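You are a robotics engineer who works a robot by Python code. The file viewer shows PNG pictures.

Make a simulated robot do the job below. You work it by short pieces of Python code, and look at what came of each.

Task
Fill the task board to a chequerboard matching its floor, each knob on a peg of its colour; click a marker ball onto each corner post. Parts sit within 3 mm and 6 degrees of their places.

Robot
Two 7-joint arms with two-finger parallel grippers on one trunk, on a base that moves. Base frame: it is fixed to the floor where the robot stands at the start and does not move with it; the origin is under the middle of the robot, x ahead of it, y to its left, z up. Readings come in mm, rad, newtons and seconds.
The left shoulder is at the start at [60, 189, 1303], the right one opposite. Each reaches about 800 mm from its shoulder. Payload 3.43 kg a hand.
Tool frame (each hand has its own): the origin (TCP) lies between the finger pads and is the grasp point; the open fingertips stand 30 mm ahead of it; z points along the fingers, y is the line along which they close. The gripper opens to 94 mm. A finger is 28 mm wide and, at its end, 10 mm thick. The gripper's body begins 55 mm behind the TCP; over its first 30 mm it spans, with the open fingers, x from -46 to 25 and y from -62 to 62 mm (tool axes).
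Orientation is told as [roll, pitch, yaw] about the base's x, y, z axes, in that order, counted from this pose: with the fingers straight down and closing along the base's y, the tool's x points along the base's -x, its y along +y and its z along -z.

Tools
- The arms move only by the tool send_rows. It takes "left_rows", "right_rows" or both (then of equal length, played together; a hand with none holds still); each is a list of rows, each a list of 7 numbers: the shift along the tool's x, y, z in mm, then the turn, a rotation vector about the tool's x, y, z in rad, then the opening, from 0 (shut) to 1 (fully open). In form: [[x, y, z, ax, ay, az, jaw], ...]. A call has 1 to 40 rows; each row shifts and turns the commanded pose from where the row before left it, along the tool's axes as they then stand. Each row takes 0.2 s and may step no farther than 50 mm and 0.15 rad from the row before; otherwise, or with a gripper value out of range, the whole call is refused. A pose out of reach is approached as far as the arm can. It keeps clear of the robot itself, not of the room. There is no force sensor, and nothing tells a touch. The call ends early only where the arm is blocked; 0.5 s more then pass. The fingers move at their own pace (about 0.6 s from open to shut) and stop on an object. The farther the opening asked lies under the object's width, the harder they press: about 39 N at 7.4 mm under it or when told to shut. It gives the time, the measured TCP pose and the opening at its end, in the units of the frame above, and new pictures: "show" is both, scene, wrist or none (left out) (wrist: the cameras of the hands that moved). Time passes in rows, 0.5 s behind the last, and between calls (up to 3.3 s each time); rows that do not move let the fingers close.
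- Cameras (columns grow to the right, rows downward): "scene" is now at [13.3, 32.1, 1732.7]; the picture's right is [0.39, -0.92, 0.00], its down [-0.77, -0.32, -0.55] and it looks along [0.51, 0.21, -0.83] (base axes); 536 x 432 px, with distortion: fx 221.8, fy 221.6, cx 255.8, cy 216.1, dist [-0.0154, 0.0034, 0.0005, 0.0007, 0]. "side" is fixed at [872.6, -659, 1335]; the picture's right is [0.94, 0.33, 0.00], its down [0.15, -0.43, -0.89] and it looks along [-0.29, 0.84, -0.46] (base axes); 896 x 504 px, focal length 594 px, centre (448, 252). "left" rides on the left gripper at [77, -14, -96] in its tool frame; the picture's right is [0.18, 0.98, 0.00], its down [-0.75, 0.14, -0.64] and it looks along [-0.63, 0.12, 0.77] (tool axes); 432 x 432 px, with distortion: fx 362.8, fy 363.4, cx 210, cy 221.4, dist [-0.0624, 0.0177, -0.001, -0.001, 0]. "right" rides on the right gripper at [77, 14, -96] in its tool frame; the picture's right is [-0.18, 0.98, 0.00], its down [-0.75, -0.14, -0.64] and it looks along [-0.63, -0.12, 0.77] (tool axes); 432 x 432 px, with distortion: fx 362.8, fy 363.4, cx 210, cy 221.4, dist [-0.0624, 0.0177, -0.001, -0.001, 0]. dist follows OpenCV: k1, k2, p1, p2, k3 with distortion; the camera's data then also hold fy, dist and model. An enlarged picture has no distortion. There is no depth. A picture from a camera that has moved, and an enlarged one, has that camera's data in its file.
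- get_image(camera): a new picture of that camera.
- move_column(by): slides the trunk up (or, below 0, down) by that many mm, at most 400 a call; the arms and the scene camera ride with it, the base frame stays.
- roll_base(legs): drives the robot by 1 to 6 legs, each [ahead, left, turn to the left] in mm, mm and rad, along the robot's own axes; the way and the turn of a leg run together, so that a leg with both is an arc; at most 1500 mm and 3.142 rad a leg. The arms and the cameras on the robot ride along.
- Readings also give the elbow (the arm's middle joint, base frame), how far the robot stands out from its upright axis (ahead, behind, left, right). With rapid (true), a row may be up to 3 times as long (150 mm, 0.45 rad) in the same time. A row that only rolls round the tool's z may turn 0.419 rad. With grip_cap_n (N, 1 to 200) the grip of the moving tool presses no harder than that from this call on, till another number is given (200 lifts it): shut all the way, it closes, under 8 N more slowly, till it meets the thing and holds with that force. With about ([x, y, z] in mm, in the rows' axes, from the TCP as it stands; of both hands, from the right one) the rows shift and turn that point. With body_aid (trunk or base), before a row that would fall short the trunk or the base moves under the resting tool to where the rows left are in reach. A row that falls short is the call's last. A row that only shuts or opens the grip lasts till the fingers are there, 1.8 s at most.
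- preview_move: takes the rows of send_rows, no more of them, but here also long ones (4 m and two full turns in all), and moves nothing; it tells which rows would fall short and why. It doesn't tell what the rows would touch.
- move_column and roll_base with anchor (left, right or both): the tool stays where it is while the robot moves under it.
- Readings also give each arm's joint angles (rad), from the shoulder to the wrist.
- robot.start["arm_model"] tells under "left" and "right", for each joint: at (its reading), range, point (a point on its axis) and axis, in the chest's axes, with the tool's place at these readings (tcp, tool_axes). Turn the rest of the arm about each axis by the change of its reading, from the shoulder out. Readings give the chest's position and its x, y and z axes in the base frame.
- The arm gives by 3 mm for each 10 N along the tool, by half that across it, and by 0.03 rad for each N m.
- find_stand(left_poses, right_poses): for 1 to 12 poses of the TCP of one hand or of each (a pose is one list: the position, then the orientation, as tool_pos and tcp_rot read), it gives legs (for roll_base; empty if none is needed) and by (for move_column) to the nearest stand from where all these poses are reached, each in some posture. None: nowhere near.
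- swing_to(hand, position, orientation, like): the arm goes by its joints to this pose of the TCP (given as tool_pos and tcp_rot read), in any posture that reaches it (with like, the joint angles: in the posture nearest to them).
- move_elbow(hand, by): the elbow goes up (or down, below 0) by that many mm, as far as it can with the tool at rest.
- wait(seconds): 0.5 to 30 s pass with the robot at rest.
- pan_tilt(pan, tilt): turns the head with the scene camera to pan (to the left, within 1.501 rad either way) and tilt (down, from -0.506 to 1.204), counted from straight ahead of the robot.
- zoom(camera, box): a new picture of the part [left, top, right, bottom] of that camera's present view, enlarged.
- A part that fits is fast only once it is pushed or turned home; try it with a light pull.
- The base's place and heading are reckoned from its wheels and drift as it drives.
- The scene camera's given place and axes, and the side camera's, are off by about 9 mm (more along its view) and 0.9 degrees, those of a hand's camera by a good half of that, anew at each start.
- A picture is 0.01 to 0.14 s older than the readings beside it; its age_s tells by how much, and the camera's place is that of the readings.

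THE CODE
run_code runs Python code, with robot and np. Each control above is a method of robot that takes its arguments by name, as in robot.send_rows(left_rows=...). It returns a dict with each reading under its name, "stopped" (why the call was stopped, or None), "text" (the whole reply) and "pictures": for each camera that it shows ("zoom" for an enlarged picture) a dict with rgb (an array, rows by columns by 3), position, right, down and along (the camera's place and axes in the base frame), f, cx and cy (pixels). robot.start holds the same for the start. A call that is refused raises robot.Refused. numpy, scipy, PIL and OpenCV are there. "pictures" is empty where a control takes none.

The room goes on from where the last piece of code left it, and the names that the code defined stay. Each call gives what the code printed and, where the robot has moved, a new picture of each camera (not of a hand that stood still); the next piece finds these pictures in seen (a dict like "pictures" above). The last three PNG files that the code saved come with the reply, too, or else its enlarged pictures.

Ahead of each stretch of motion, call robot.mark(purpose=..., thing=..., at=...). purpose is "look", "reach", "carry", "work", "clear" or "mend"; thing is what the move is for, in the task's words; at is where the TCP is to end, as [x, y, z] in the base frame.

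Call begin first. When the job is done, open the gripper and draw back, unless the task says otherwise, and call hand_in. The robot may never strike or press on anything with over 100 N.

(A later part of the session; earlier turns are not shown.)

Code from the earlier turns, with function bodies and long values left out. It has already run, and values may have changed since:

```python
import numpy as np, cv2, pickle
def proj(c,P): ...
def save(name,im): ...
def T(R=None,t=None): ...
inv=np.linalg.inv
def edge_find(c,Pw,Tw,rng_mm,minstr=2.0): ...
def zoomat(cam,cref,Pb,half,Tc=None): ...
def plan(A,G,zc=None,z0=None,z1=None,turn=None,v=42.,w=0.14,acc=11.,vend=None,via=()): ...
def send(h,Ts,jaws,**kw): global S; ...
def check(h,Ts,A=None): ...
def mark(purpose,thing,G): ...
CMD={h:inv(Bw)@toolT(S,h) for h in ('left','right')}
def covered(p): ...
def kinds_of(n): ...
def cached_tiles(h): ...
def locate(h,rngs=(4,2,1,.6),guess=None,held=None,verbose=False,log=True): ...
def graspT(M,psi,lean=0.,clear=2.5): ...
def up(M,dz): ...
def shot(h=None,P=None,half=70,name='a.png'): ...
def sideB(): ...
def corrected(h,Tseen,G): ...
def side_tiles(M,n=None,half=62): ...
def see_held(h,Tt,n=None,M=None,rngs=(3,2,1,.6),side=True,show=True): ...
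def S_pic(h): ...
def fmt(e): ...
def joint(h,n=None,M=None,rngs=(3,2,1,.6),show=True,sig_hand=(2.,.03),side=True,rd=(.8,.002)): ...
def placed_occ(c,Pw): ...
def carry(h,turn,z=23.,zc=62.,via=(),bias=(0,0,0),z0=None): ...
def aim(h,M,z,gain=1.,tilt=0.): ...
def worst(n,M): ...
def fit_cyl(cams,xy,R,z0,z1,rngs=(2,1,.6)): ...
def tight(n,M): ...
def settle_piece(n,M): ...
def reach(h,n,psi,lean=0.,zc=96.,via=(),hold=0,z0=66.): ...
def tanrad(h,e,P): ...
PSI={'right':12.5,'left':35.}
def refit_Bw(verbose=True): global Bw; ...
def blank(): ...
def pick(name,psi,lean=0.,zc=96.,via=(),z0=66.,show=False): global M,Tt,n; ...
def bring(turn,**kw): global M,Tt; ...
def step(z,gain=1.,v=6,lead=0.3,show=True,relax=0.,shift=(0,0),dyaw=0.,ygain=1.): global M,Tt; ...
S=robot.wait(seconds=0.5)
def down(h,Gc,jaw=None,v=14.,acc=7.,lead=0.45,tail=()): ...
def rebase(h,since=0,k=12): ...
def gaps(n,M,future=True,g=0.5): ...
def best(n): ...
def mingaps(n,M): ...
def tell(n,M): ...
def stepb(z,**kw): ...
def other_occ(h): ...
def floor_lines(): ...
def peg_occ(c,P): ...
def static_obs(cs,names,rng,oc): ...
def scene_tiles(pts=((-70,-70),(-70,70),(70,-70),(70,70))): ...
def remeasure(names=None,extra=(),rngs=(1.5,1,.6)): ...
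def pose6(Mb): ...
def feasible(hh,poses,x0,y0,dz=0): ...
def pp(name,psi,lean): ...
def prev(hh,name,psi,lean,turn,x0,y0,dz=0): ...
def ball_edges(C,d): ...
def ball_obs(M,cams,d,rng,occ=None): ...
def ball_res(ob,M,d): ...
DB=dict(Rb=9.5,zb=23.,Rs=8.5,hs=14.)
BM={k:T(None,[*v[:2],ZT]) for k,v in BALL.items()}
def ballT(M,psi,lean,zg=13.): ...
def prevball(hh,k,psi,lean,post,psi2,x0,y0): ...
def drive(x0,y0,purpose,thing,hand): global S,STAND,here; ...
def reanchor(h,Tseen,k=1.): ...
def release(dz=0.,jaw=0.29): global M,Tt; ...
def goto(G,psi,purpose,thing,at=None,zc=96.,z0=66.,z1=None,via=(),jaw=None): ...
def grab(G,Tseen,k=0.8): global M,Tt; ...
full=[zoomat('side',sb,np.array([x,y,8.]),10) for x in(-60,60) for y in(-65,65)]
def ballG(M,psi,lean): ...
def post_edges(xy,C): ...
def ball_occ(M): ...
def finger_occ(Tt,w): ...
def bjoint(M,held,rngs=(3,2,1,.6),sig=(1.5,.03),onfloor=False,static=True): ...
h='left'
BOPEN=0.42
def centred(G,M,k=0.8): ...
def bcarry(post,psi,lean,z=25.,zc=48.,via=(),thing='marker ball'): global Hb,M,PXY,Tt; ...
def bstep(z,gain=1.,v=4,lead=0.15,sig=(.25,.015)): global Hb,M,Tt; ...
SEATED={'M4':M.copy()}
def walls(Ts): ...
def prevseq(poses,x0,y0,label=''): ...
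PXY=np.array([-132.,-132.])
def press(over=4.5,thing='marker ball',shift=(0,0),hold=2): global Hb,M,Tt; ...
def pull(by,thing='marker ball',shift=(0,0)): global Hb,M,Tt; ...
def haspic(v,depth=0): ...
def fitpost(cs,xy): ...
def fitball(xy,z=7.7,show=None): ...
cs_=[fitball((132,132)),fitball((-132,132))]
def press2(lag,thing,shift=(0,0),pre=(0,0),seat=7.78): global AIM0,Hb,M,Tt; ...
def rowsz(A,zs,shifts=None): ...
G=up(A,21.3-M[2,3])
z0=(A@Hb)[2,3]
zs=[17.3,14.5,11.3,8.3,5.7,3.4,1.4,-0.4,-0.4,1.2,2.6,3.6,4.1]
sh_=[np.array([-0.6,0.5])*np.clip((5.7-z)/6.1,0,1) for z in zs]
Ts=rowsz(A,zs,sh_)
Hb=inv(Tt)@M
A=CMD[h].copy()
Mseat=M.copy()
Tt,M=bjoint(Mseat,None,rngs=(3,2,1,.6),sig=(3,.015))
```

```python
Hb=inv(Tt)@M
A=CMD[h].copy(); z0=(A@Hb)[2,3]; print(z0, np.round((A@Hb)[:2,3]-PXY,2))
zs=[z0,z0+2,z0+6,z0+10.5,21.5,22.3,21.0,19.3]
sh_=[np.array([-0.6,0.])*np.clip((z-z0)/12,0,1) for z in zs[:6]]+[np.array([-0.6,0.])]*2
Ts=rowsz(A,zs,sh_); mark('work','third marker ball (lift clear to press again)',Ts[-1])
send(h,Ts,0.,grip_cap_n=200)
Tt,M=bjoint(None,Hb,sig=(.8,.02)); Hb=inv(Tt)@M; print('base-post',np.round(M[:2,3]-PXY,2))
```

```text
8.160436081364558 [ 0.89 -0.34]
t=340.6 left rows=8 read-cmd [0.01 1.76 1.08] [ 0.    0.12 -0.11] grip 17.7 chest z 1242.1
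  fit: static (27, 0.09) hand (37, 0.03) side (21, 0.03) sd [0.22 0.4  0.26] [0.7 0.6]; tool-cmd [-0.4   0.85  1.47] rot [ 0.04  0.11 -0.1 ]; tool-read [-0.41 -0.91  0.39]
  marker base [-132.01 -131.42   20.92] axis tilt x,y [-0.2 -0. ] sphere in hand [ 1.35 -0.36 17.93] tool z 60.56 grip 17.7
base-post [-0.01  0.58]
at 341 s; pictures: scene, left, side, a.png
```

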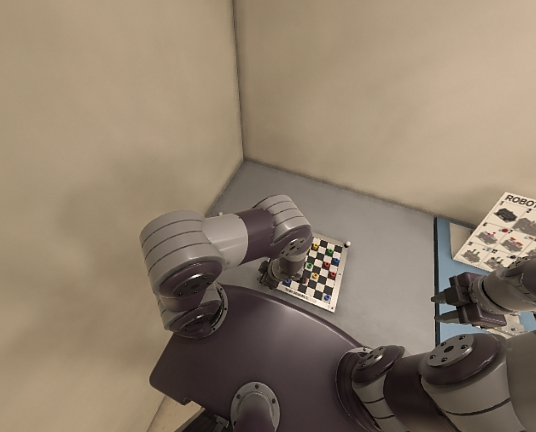

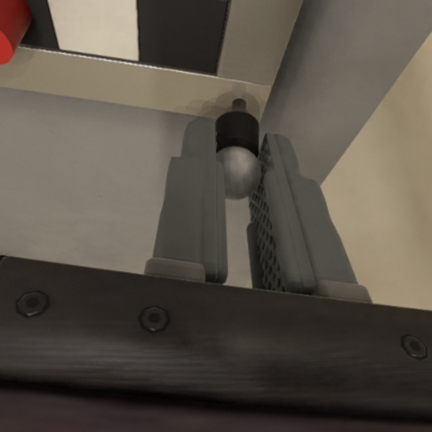

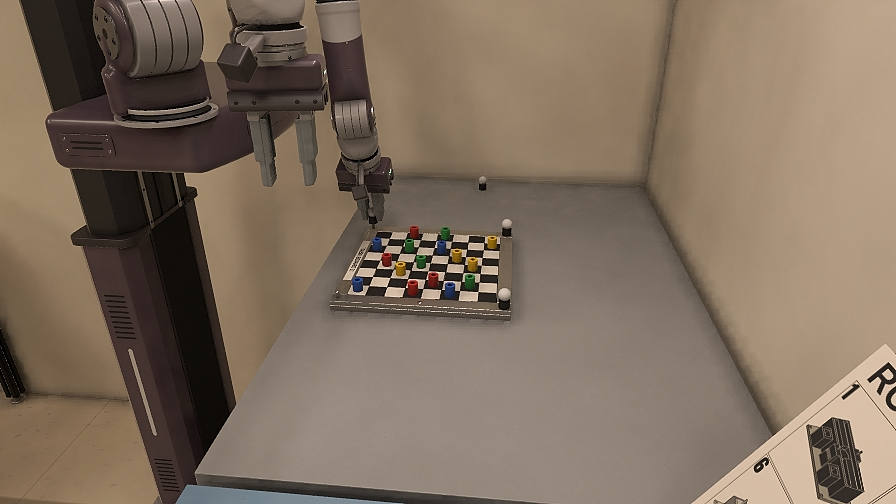

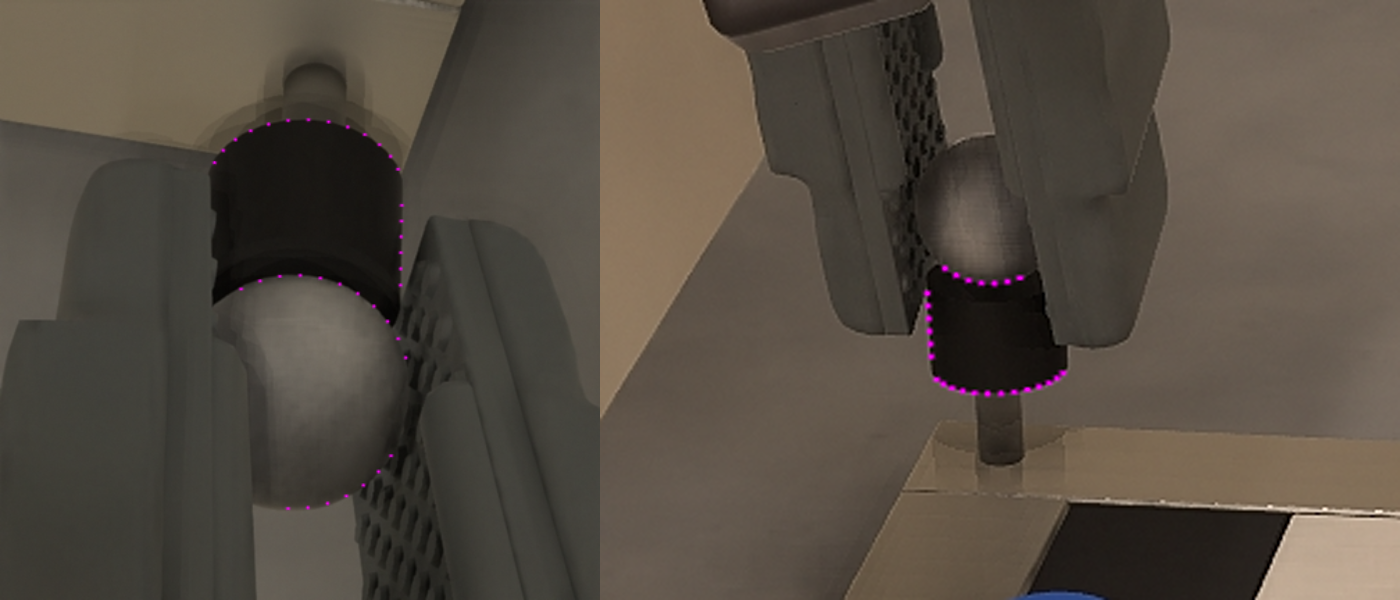

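```python
A=CMD[h].copy(); z0=(A@Hb)[2,3]; print(z0)
zs=[18.2,15.3,12,8.8,6.0,3.6,1.5,-0.3,-0.3,1.3,2.8,4.0,4.8,5.2]
sh_=[np.array([-0.25,-0.45])+np.array([-0.6,0.5])*np.clip((5.7-z)/6.,0,1) for z in zs]
Ts=rowsz(A,zs,sh_); mark('work','third marker ball (press home)',up(Ts[-1],2.5))
send(h,Ts,0.)
Tt,M=bjoint(None,Hb,sig=(.3,.015)); Hb=inv(Tt)@M; print('base-post',np.round(M[:2,3]-PXY,2)); Mseat=M.copy()
```

```text
19.445934116987722
t=343.7 left rows=14 read-cmd [0.15 1.48 2.62] [-0.05  0.06 -0.2 ] grip 17.7 chest z 1242.0
  fit: static (32, 0.09) hand (37, 0.06) side (20, 0.05) sd [0.14 0.23 0.17] [0.6 0.5]; tool-cmd [0.14 0.88 2.79] rot [ 0.01  0.02 -0.2 ]; tool-read [-0.01 -0.6   0.17]
  marker base [-131.86 -131.8     7.92] axis tilt x,y [-0.1 -0.1] sphere in hand [ 1.32 -0.31 18.03] tool z 47.64 grip 17.7
base-post [0.14 0.2 ]
at 344 s; pictures: scene, left, side, a.png
```

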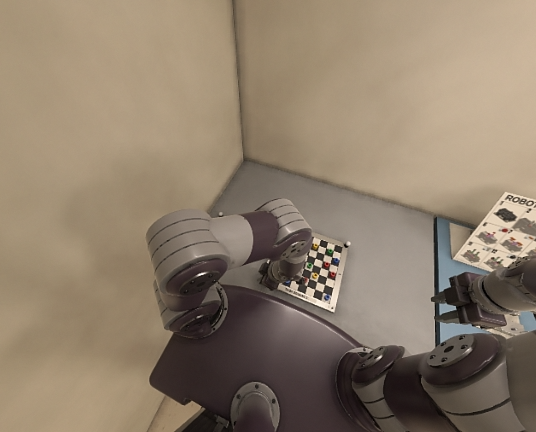

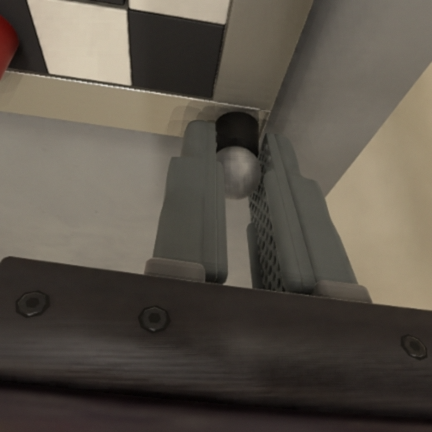

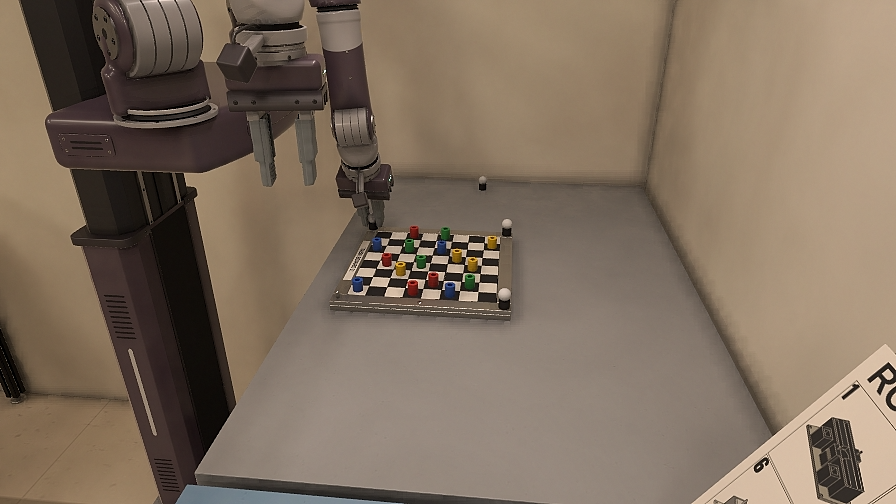

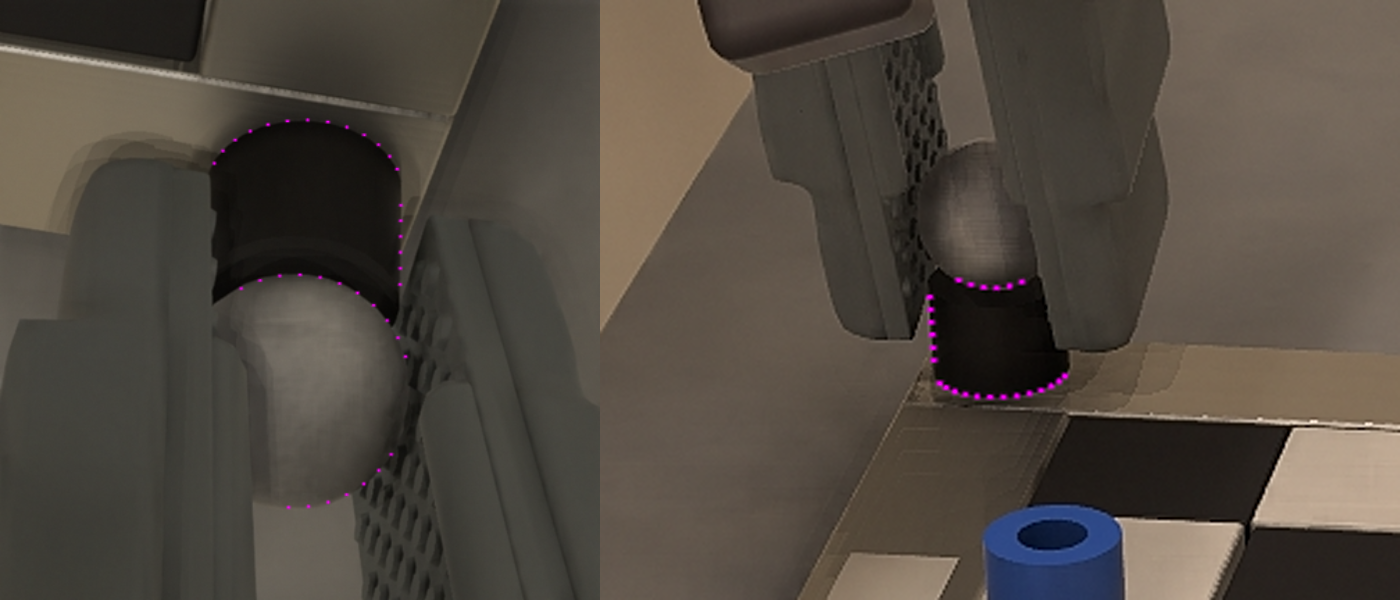

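```python
mark('clear','third marker ball',up(CMD[h],40))
send(h,[CMD[h]],BOPEN)
Tt,M=bjoint(Mseat,None,rngs=(2,1,.6)); print('base-post',np.round(M[:2,3]-PXY,2))
SEATED['M2']=M.copy()
c=fitball((-132,-132)); c=fitball((-132,132)); c=fitball((132,132))
```

```text
t=344.5 left rows=1 read-cmd [-0.01  3.47  2.12] [-0.1   0.06 -0.18] grip 39.9 chest z 1242.1
  fit: static (36, 0.09) hand (59, 0.07) side (35, 0.05) sd [0.19 0.3  0.23] [0.7 0.4]; tool-cmd [-0.65  1.76  2.01] rot [-0.06  0.03 -0.18]; tool-read [-0.64 -1.7  -0.11]
  marker base [-132.03 -131.84    7.88] axis tilt x,y [0.3 0.3] sphere in hand [ 1.8   0.4  17.03] tool z 46.86 grip 39.9
base-post [-0.03  0.16]
(-132, -132) dy 0.13 z 7.68 tilt -0.3 n 19 res 0.05
(-132, 132) dy -0.14 z 7.89 tilt 0.0 n 43 res 0.07
(132, 132) dy 0.09 z 7.78 tilt 0.1 n 58 res 0.11
at 344 s; pictures: scene, left, side, a.png
```

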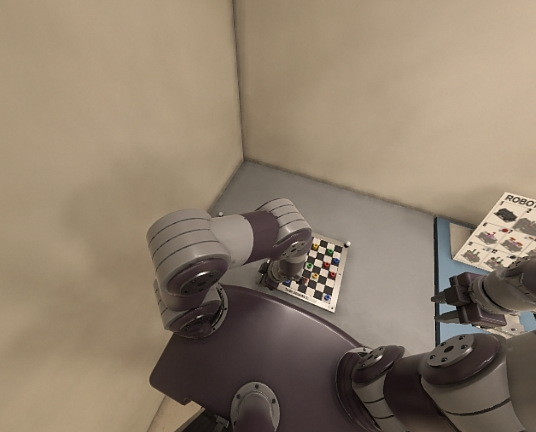

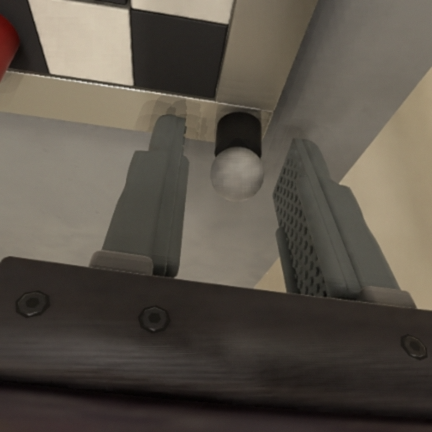

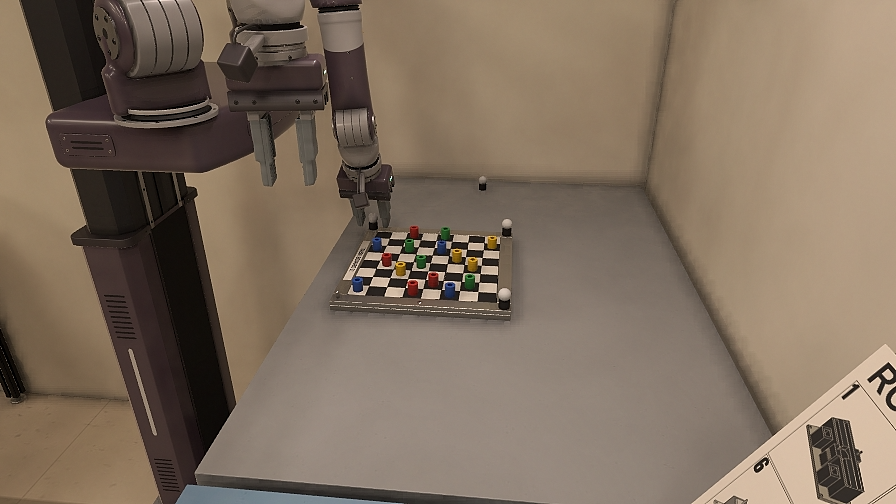

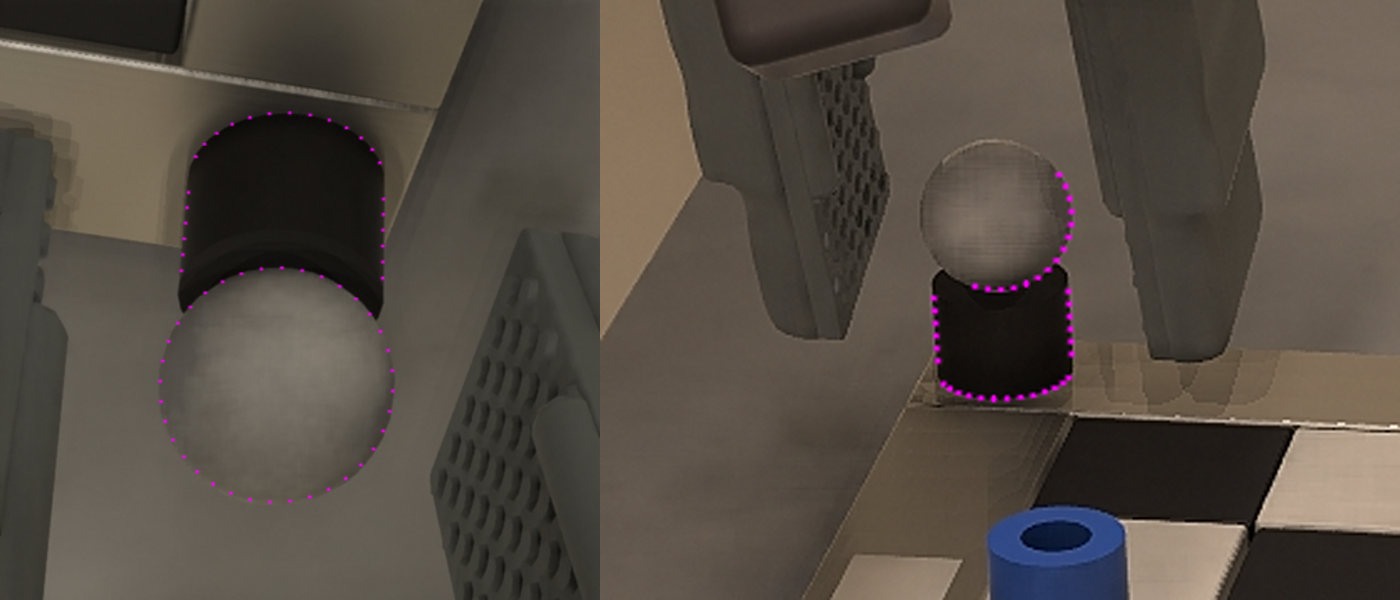

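```python
k=kk='M3'; BM[k]=T(None,[-132.1,131.87,7.8]); psi,lean=73,10
G=ballG(BM[k],psi,lean); A=up(G,34); print(np.round(G[:3,3],1))
Ts,u=plan(CMD[h],A,zc=94,z0=82,z1=A[2,3]+6,turn=psi-PSI[h],vend=6.)
for T_ in Ts: print(np.round(T_[:3,3]),np.round(np.degrees(np.arctan2(T_[1,0],T_[0,0]))+90), round(min((T_@[x,y,30,1])[2] for x in(-14,14) for y in(-30,30))))
print(check(h,Ts))
G1=ballG(BM['M1'],80,10)
for p2 in(68,90,108,135):
    P1=ballT(T(None,[132,-132,8]),p2,10)
    prevseq([(up(CMD[h],40),88,0),(A,73,0),(up(G,-10),73,0),(A,73,0),(up(G1,40),80,0),(G1,80,0),(up(G1,70),80,0),(up(P1,55),p2,0),(up(P1,-12),p2,0),(up(P1,90),p2,0)],0,0,p2)
```

```text
[-129.6  131.1   45.1]
[-127. -133.   51.] 88.0 18
[-127. -133.   68.] 88.0 35
[-127. -122.   88.] 87.0 55
[-127.  -85.   93.] 85.0 60
[-128.  -44.   94.] 83.0 61
[-128.   -3.   94.] 81.0 61
[-128.   34.   94.] 79.0 61
[-129.   66.   94.] 77.0 62
[-129.   92.   93.] 75.0 61
[-129.  112.   91.] 74.0 59
[-130.  126.   88.] 73.0 56
[-130.  131.   82.] 73.0 50
[-130.  131.   79.] 73.0 47
True
68 [1, 3, 4, 5, 7, 8, 9, 13, 14, 15] every row is in reach
90 [1, 3, 4, 5, 7, 8, 9, 13, 14, 15] every row is in reach
108 [1, 3, 4, 5, 7, 8, 9, 13, 14, 15] every row is in reach
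135 [1, 3, 4, 5, 7, 8, 9, 13, 14, 15] left hand would fall short: row 13, 14, 15 (row 13: joint 3, 7 at its end (1 is at the shoulder); short by 105.0 mm and 0.175 rad; another posture of the arm reaches the last pose; with body_aid the robot looks for a place from which the rows are in reach)
at 344 s; pictures: scene, side
```

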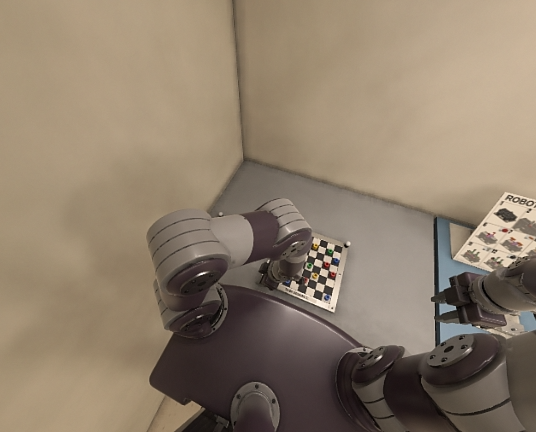

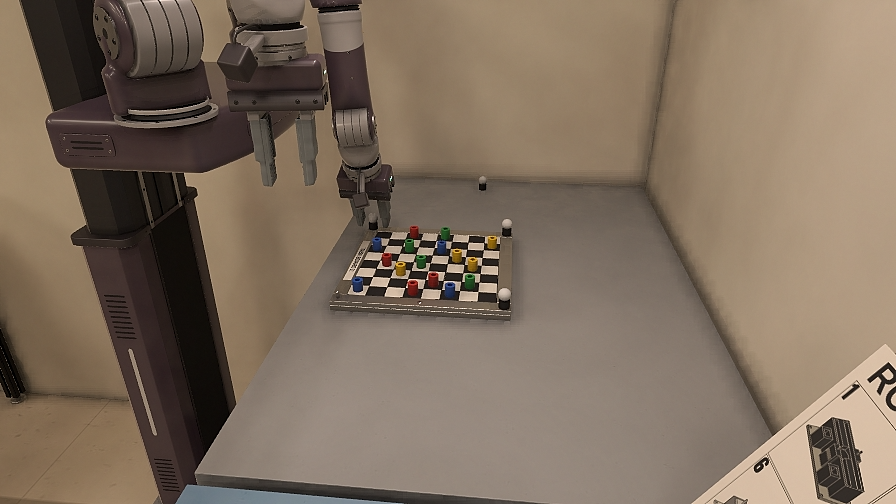

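```python
ok=goto(A,psi,'mend','second marker ball (press home again)',G,zc=96,z0=90,z1=A[2,3]+6,jaw=BOPEN)
Tt,M=bjoint(BM[k],None,rngs=(4,2,1,.6),sig=(1.5,.02))
print('base-post',np.round(M[:2,3]-[-132,132],2),S['left_joint angles'])
c=fitball((-132,-132))
```

```text
t=347.9 left rows=13 read-cmd [0.01 4.13 1.98] [ 0.03 -0.1  -0.02] grip 39.9 chest z 1240.8
  fit: static (7, 0.05) hand (59, 0.04) side (56, 0.08) sd [0.92 0.09 0.46] [0.3 0.5]; tool-cmd [0.76 2.76 1.92] rot [-0.   -0.12 -0.03]; tool-read [ 0.75 -1.38 -0.06]
  marker base [-129.96  131.8     8.79] axis tilt x,y [0.5 0.1] sphere in hand [ 8.25  2.25 49.01] tool z 81.01 grip 39.9
base-post [ 2.04 -0.2 ] [-0.255, 0.866, 0.719, 0.901, -0.283, 0.667, 1.751]
(-132, -132) dy 0.17 z 7.97 tilt 0.1 n 43 res 0.08
at 348 s; pictures: scene, left, side, a.png
```

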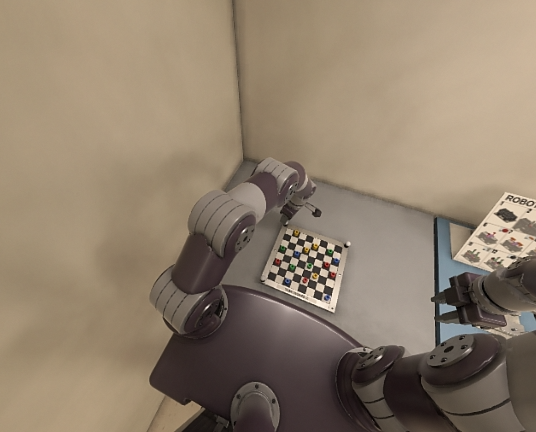

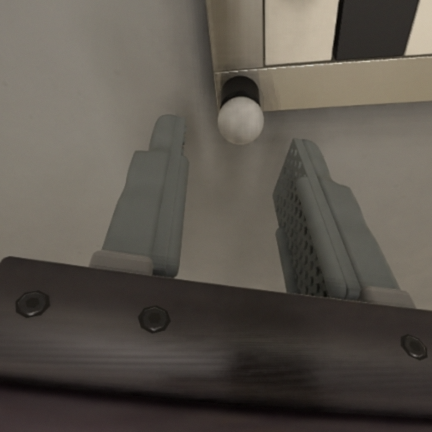

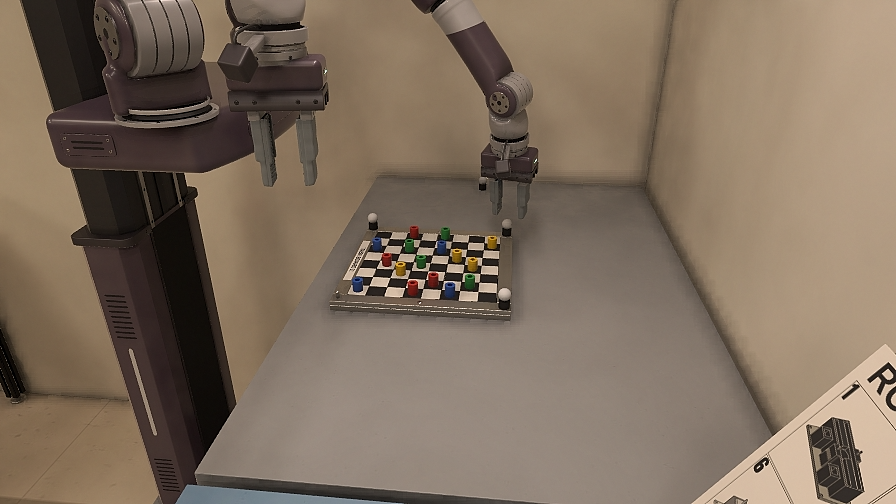

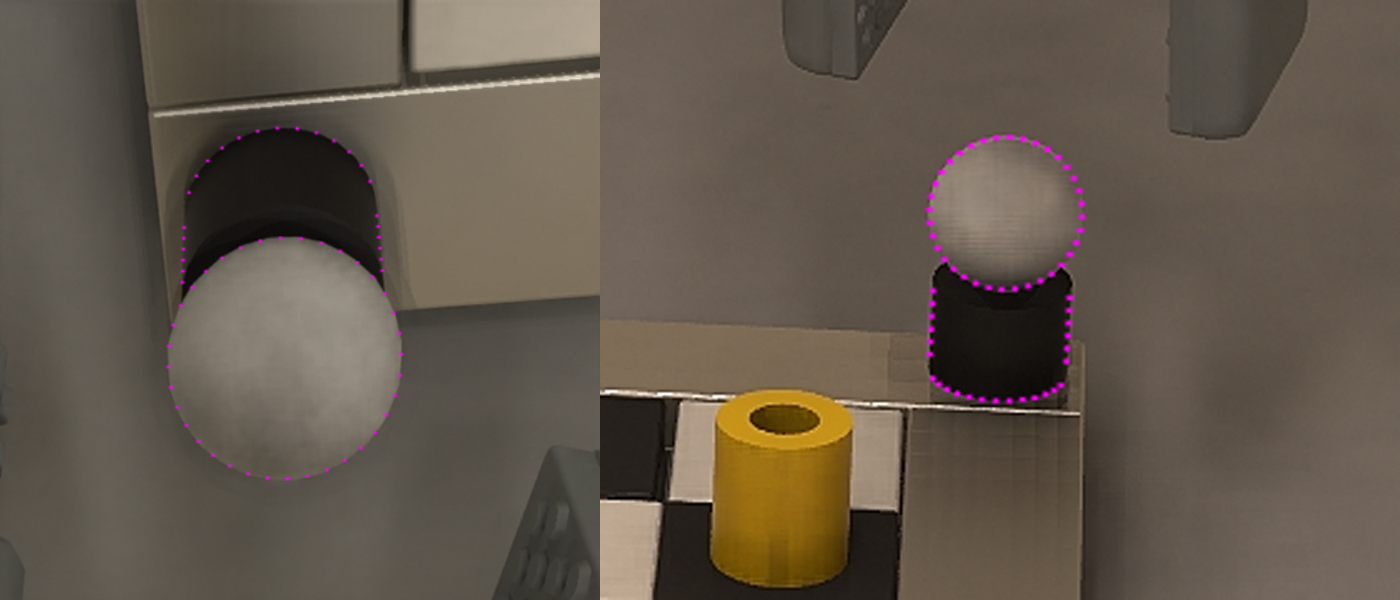

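```python
Tt,M=bjoint(BM[k],None,rngs=(4,2,1,.6),onfloor=True)
down(h,up(centred(G,M,k=0.9),0.8),v=12,acc=5)
Tt,M=bjoint(BM[k],None,rngs=(3,2,1,.6),onfloor=True)
```

```text
fit: static (6, 0.06) hand (59, 0.1) side (43, 0.11) sd [0.14 0.06 0.1 ] [0.1 0.1]; tool-cmd [-0.95  2.77  1.8 ] rot [-0.02 -0.11 -0.04]; tool-read [-0.96 -1.36 -0.18]
  marker base [-132.08  131.83    7.86] axis tilt x,y [0. 0.] sphere in hand [ 7.85  2.42 49.91] tool z 80.89 grip 39.9
t=349.3 left rows=6 read-cmd [-1.03  1.37  1.75] [ 0.03 -0.1  -0.02] grip 39.9 chest z 1240.8
  fit: static (41, 0.08) hand (59, 0.09) side (42, 0.14) sd [0.12 0.06 0.11] [0.1 0.1]; tool-cmd [-0.48  0.48  2.01] rot [ 0.09 -0.08 -0.13]; tool-read [ 0.56 -0.9   0.26]
  marker base [-132.    131.83    7.77] axis tilt x,y [0. 0.] sphere in hand [-0.66 -2.22 16.42] tool z 46.33 grip 39.9
at 349 s; pictures: scene, left, side, a.png
```

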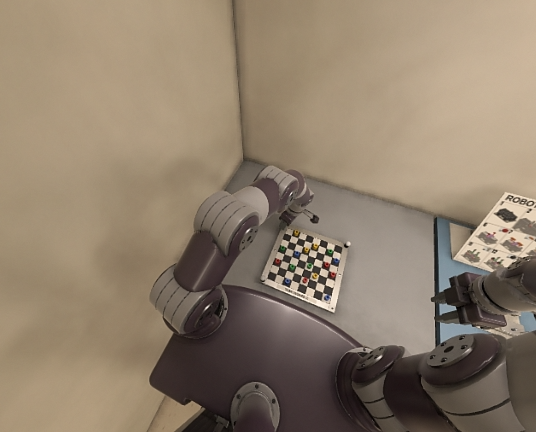

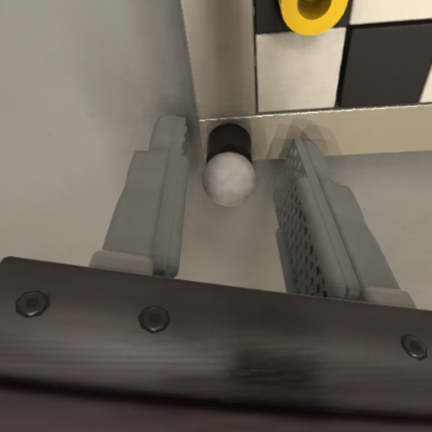

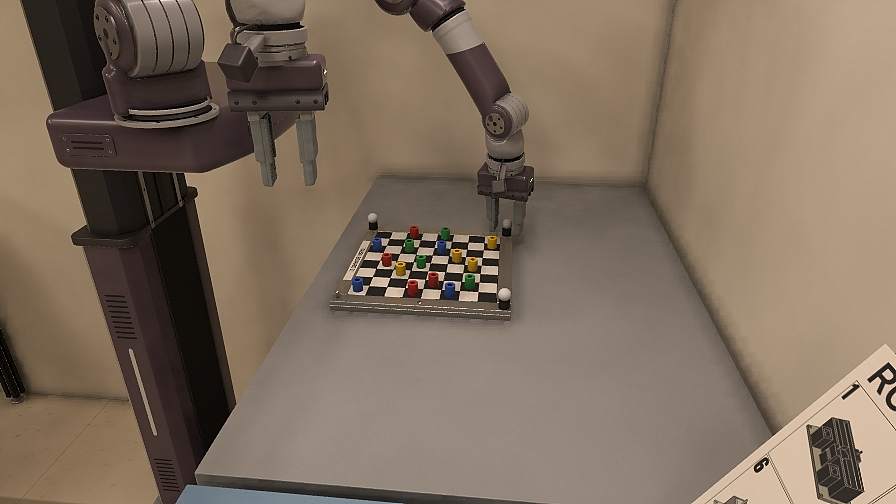

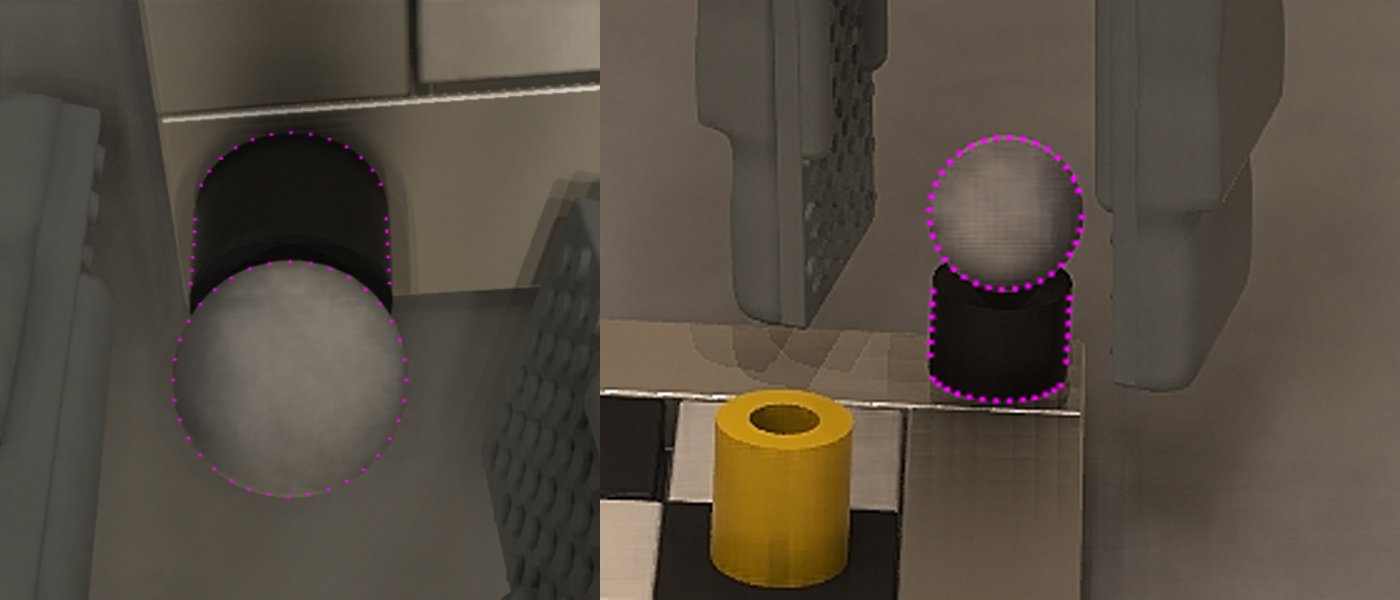

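```python
Mpre=M.copy(); Hb=inv(Tt)@M; Hb[1,3]+=1.8
G_=CMD[h]@T(None,[0,-1.7,0]); send(h,[G_,G_,G_],[BOPEN,0.,0.])
Tt,M=bjoint(None,Hb,sig=(.7,.02)); Hb=inv(Tt)@M; PXY=np.array([-132.,132.]); print('base-post',np.round(M[:2,3]-PXY,2))
```

```text
t=350.2 left rows=3 read-cmd [0.49 1.85 1.75] [-0.08 -0.07  0.  ] grip 17.6 chest z 1240.8
  fit: static (37, 0.05) hand (32, 0.03) side (18, 0.08) sd [0.28 0.13 0.25] [0.4 0.6]; tool-cmd [-0.54  0.85  1.77] rot [-0.09 -0.06 -0.07]; tool-read [-1.03 -0.99  0.02]
  marker base [-132.21  131.99    7.65] axis tilt x,y [ 0.  -0.1] sphere in hand [-0.74 -0.27 16.29] tool z 46.09 grip 17.6
base-post [-0.21 -0.01]
at 350 s; pictures: scene, left, side, a.png
```

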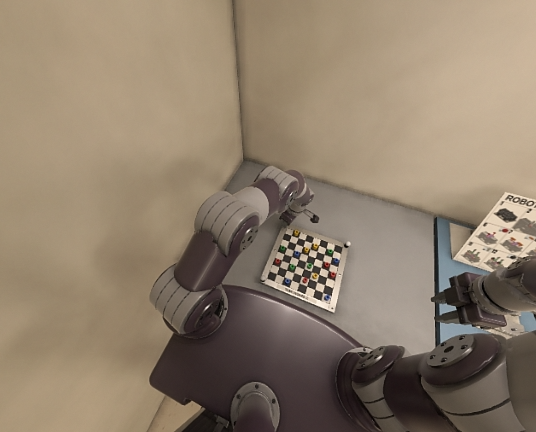

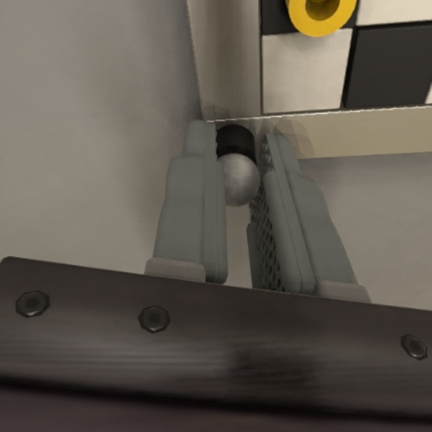

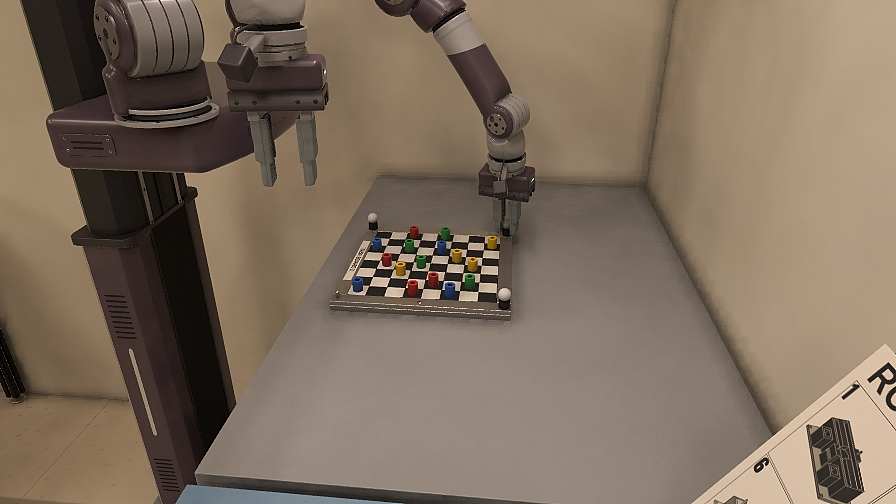

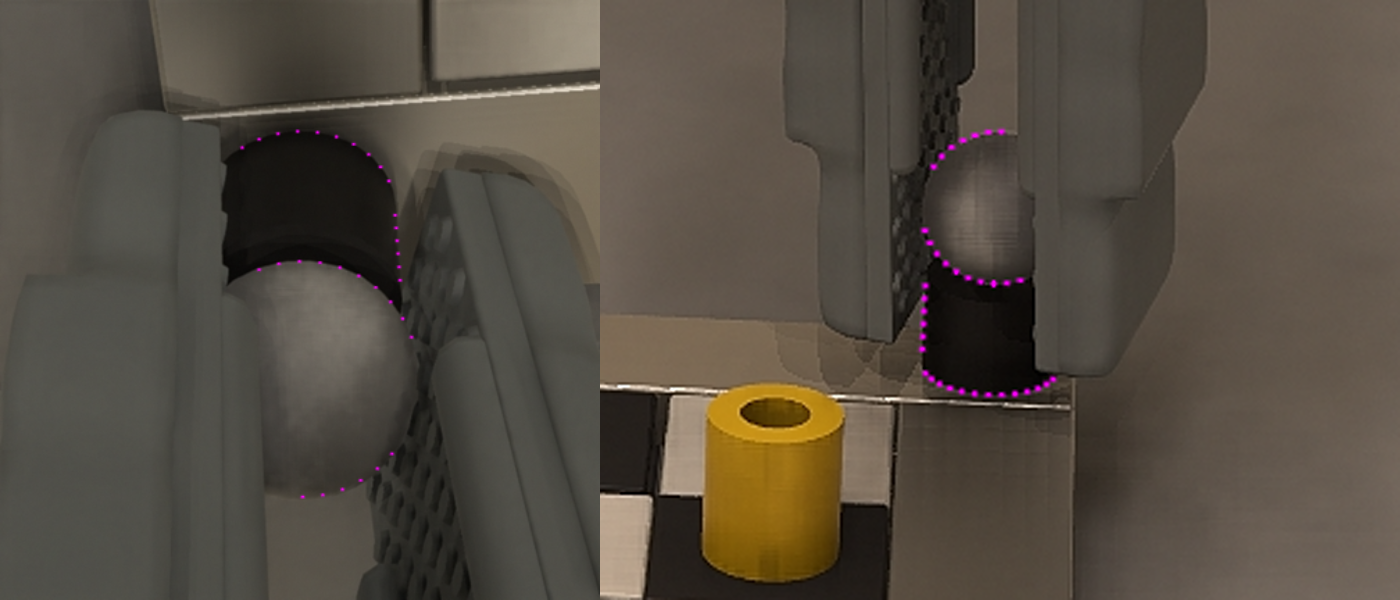

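```python
def edges(c,xy,z=7.8):
    C=c['position']; a0=np.arctan2(C[1]-xy[1],C[0]-xy[0]); R_=DB['Rs']; out={}
    for name,s in(('left',-1),('right',1)):
        b=a0+s*np.pi/2; P=np.c_[np.full(8,xy[0]+R_*np.cos(b)),np.full(8,xy[1]+R_*np.sin(b)),np.linspace(z+1,z+5,8)]; Tn=np.tile([0,0,1.],(8,1))
        uv,nn,sc_,ok=edge_find(c,P,Tn,1.,minstr=2.); d=((uv-proj(c,P))[:,0]/sc_)[ok]; out[name]=(round(float(np.median(d)),2),round(float(d.std()),2)) if ok.any() else None
    for name,an in(('arcL',(-60,-25)),('arcM',(-15,15)),('arcR',(25,50))):
        a=a0+np.radians(np.linspace(*an,8)); P=np.c_[xy[0]+R_*np.cos(a),xy[1]+R_*np.sin(a),np.full(8,z)]; Tn=np.c_[-np.sin(a),np.cos(a),0*a]
        uv,nn,sc_,ok=edge_find(c,P,Tn,1.,minstr=2.); nn=nn*np.sign(nn[:,1:2]); d=(((uv-proj(c,P))*nn).sum(1)/sc_)[ok]; out[name]=(round(float(np.median(d)),2),round(float(d.std()),2)) if ok.any() else None
    return out
print('FL before',edges(cs_[1],(-132,132)))
for i in range(2): print('FL now   ',edges(zoomat('side',sideB(),np.array([-132,132,15.]),10),(-132,132)))
print('FR before',edges(cs_[0],(132,132)))
print('FR now   ',edges(zoomat('side',sideB(),np.array([132,132,15.]),10),(132,132)))
print('NL now   ',edges(zoomat('side',sideB(),np.array([-132,-132,15.]),10),(-132,-132)))
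cF=[c for c in full if 40<proj(c,np.array([[-132,132,10.]]))[0][0]<856 and 40<proj(c,np.array([[-132,132,10.]]))[0][1]<464][0]
def crop(c,P,r=45):
    u=proj(c,np.array([P],float))[0]; A_=np.array([[8,0,360-8*u[0]],[0,8,360-8*u[1]]],float); im=cv2.warpAffine(c['rgb'],A_,(720,720),flags=cv2.INTER_CUBIC)
    im=np.clip((im/255.)**0.7*290,0,255).astype(np.uint8)
    for dy_ in(-8.8,-3,3,8.8):
        v=(proj(c,np.array([[P[0],P[1]+dy_,z_] for z_ in(7.8,14)]))-u)*8+360; cv2.line(im,tuple(np.round(v[0]).astype(int).tolist()),tuple(np.round(v[1]).astype(int).tolist()),(255,0,255),1)
    return im
save('a.png',np.hstack([crop(cF,(-132,132,12)),crop(cs_[1],(-132,132,12))]))
```

```text
FL before {'left': (-0.26, 0.05), 'right': (-0.05, 0.03), 'arcL': (0.11, 0.02), 'arcM': (0.81, 0.4), 'arcR': (0.02, 0.02)}
FL now    {'left': (0.03, 0.03), 'right': (-0.01, 0.0), 'arcL': (-0.01, 0.02), 'arcM': (0.86, 0.46), 'arcR': (0.06, 0.01)}
FL now    {'left': (0.02, 0.02), 'right': (-0.0, 0.0), 'arcL': (-0.01, 0.02), 'arcM': (0.86, 0.46), 'arcR': (0.06, 0.01)}
FR before {'left': (-0.0, 0.04), 'right': (0.19, 0.04), 'arcL': (0.02, 0.01), 'arcM': (0.88, 0.42), 'arcR': (0.1, 0.02)}
FR now    {'left': (0.0, 0.04), 'right': (0.1, 0.01), 'arcL': (0.02, 0.01), 'arcM': (0.88, 0.42), 'arcR': (0.11, 0.02)}
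NL now    {'left': (0.06, 0.04), 'right': (0.29, 0.04), 'arcL': (-0.04, 0.02), 'arcM': (-0.01, 0.03), 'arcR': (0.07, 0.02)}
at 350 s; pictures: a.png
```

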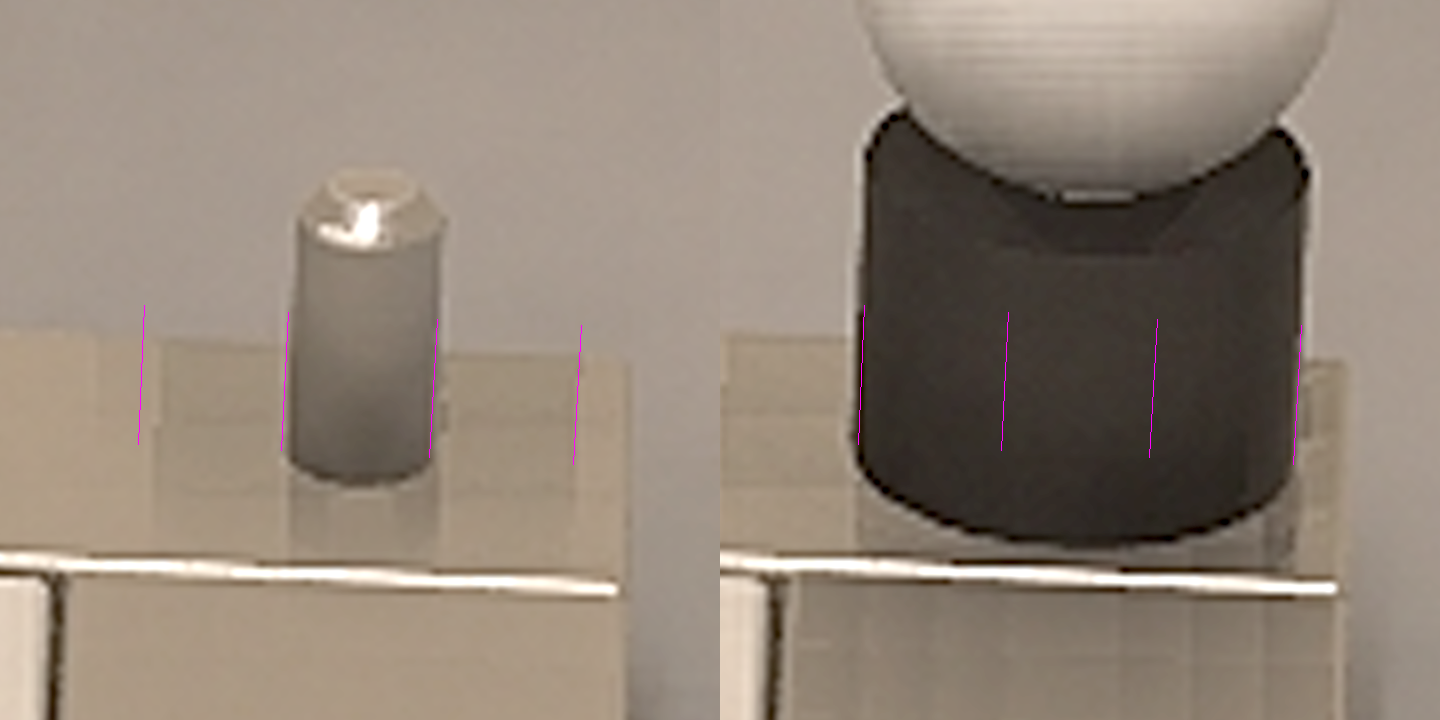

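```python
A=CMD[h].copy(); z0=(A@Hb)[2,3]; print(z0, np.round((A@Hb)[:2,3]-PXY,2))
zs=[z0+1.5,z0+4.5,z0+9,z0+13,22.0,22.3,21.0,19.6]
Ts=rowsz(A,zs); mark('mend','second marker ball (lift clear to press again)',Ts[-1])
send(h,Ts,0.)
Tt,M=bjoint(None,Hb,sig=(.4,.02)); Hb=inv(Tt)@M; print('base-post',np.round(M[:2,3]-PXY,2))
```

```text
5.89121159347269 [ 0.29 -0.81]
t=352.1 left rows=8 read-cmd [1.44 1.52 1.54] [-0.05  0.04  0.  ] grip 17.6 chest z 1240.8
  fit: static (26, 0.09) hand (32, 0.03) side (31, 0.06) sd [0.22 0.12 0.15] [0.4 0.6]; tool-cmd [-0.04  0.51  2.85] rot [-0.01  0.07 -0.06]; tool-read [-1.49 -1.01  1.31]
  marker base [-131.67  131.71   22.7 ] axis tilt x,y [ 0.4 -0.3] sphere in hand [-0.57 -0.32 16.01] tool z 60.88 grip 17.6
base-post [ 0.33 -0.29]
at 352 s; pictures: scene, left, side, a.png
```

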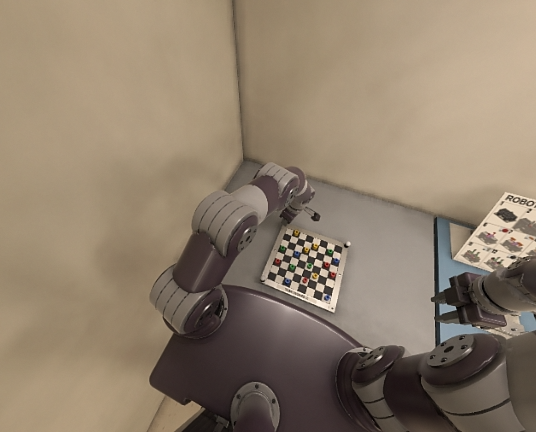

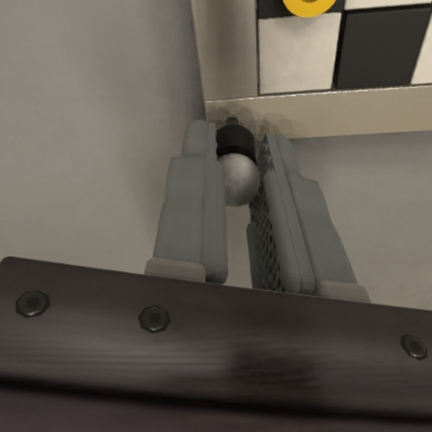

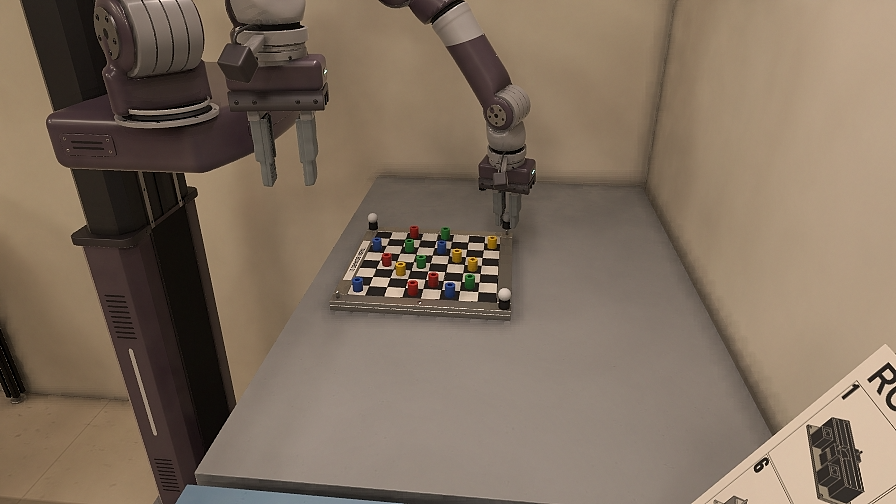

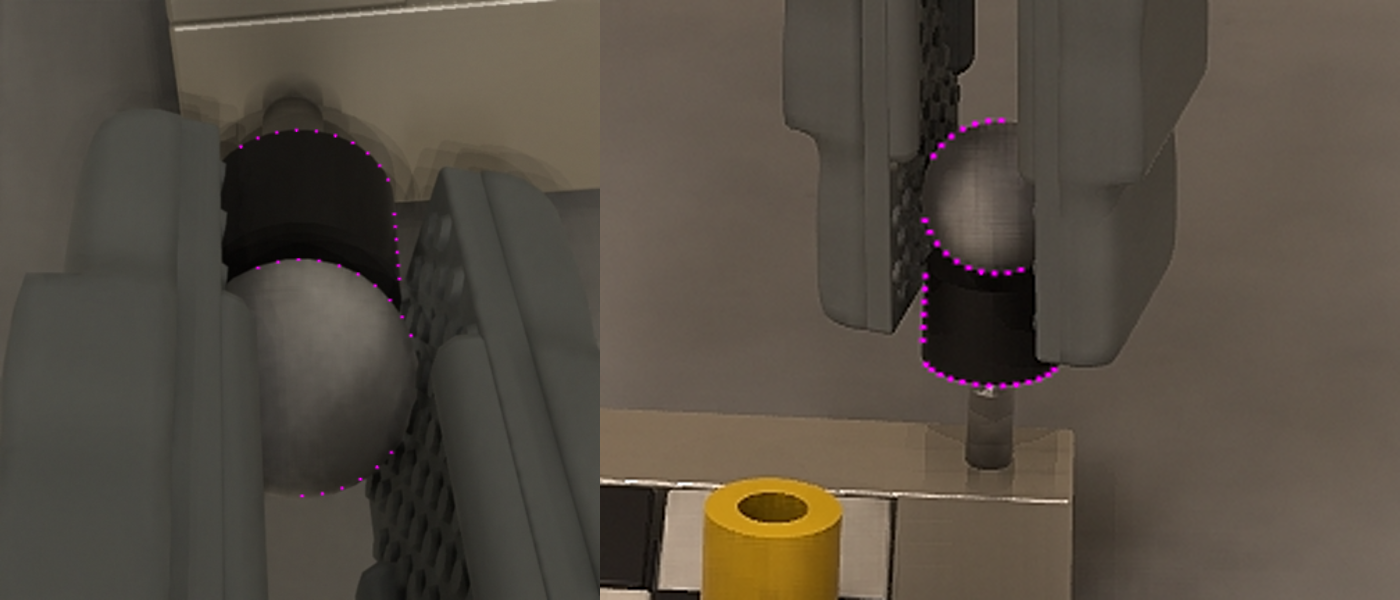

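```python
def seat(pre,comp,neutral,over,thing,rest=0.7,purpose='work'):
    global Tt,M,Hb,Mseat
    A=CMD[h].copy(); z0=(A@Hb)[2,3]; zt=7.75-neutral; zb=zt-over
    zs=[z0-1.2]+list(np.linspace(z0-1.2,zt+0.5,6)[1:])+list(np.linspace(zt+0.5,zb,4)[1:])+[zb]+[zb+(over-rest)*f for f in(.3,.6,.85,1.)]
    Ts=rowsz(A,zs,[np.array(pre)+np.array(comp)*np.clip((zt-z)/over,0,1) for z in zs]); mark(purpose,thing,up(Ts[-1],neutral+rest))
    send(h,Ts,0.)
    Tt,M=bjoint(None,Hb,sig=(.3,.015)); Hb=inv(Tt)@M; print('base-post',np.round(M[:2,3]-PXY,2)); Mseat=M.copy()
    print(edges(zoomat('side',sideB(),np.array([*PXY,15.]),10),PXY))
seat((-0.35,0.3),(-0.2,1.0),2.7,6.,'second marker ball (press home)')
```

```text
t=355.2 left rows=14 read-cmd [1.27 0.52 2.34] [-0.14  0.13  0.02] grip 17.6 chest z 1241.1
  fit: static (37, 0.05) hand (32, 0.03) side (18, 0.09) sd [0.21 0.13 0.21] [0.4 0.5]; tool-cmd [-0.15  0.44  3.36] rot [-0.14  0.14 -0.07]; tool-read [-1.42 -0.08  1.03]
  marker base [-132.15  131.97    7.72] axis tilt x,y [ 0.4 -0.1] sphere in hand [-0.55 -0.34 16.01] tool z 45.90 grip 17.6
base-post [-0.15 -0.03]
{'left': (0.03, 0.03), 'right': (-0.02, 0.0), 'arcL': (0.0, 0.02), 'arcM': (0.85, 0.46), 'arcR': (0.06, 0.02)}
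at 355 s; pictures: scene, left, side, a.png
```

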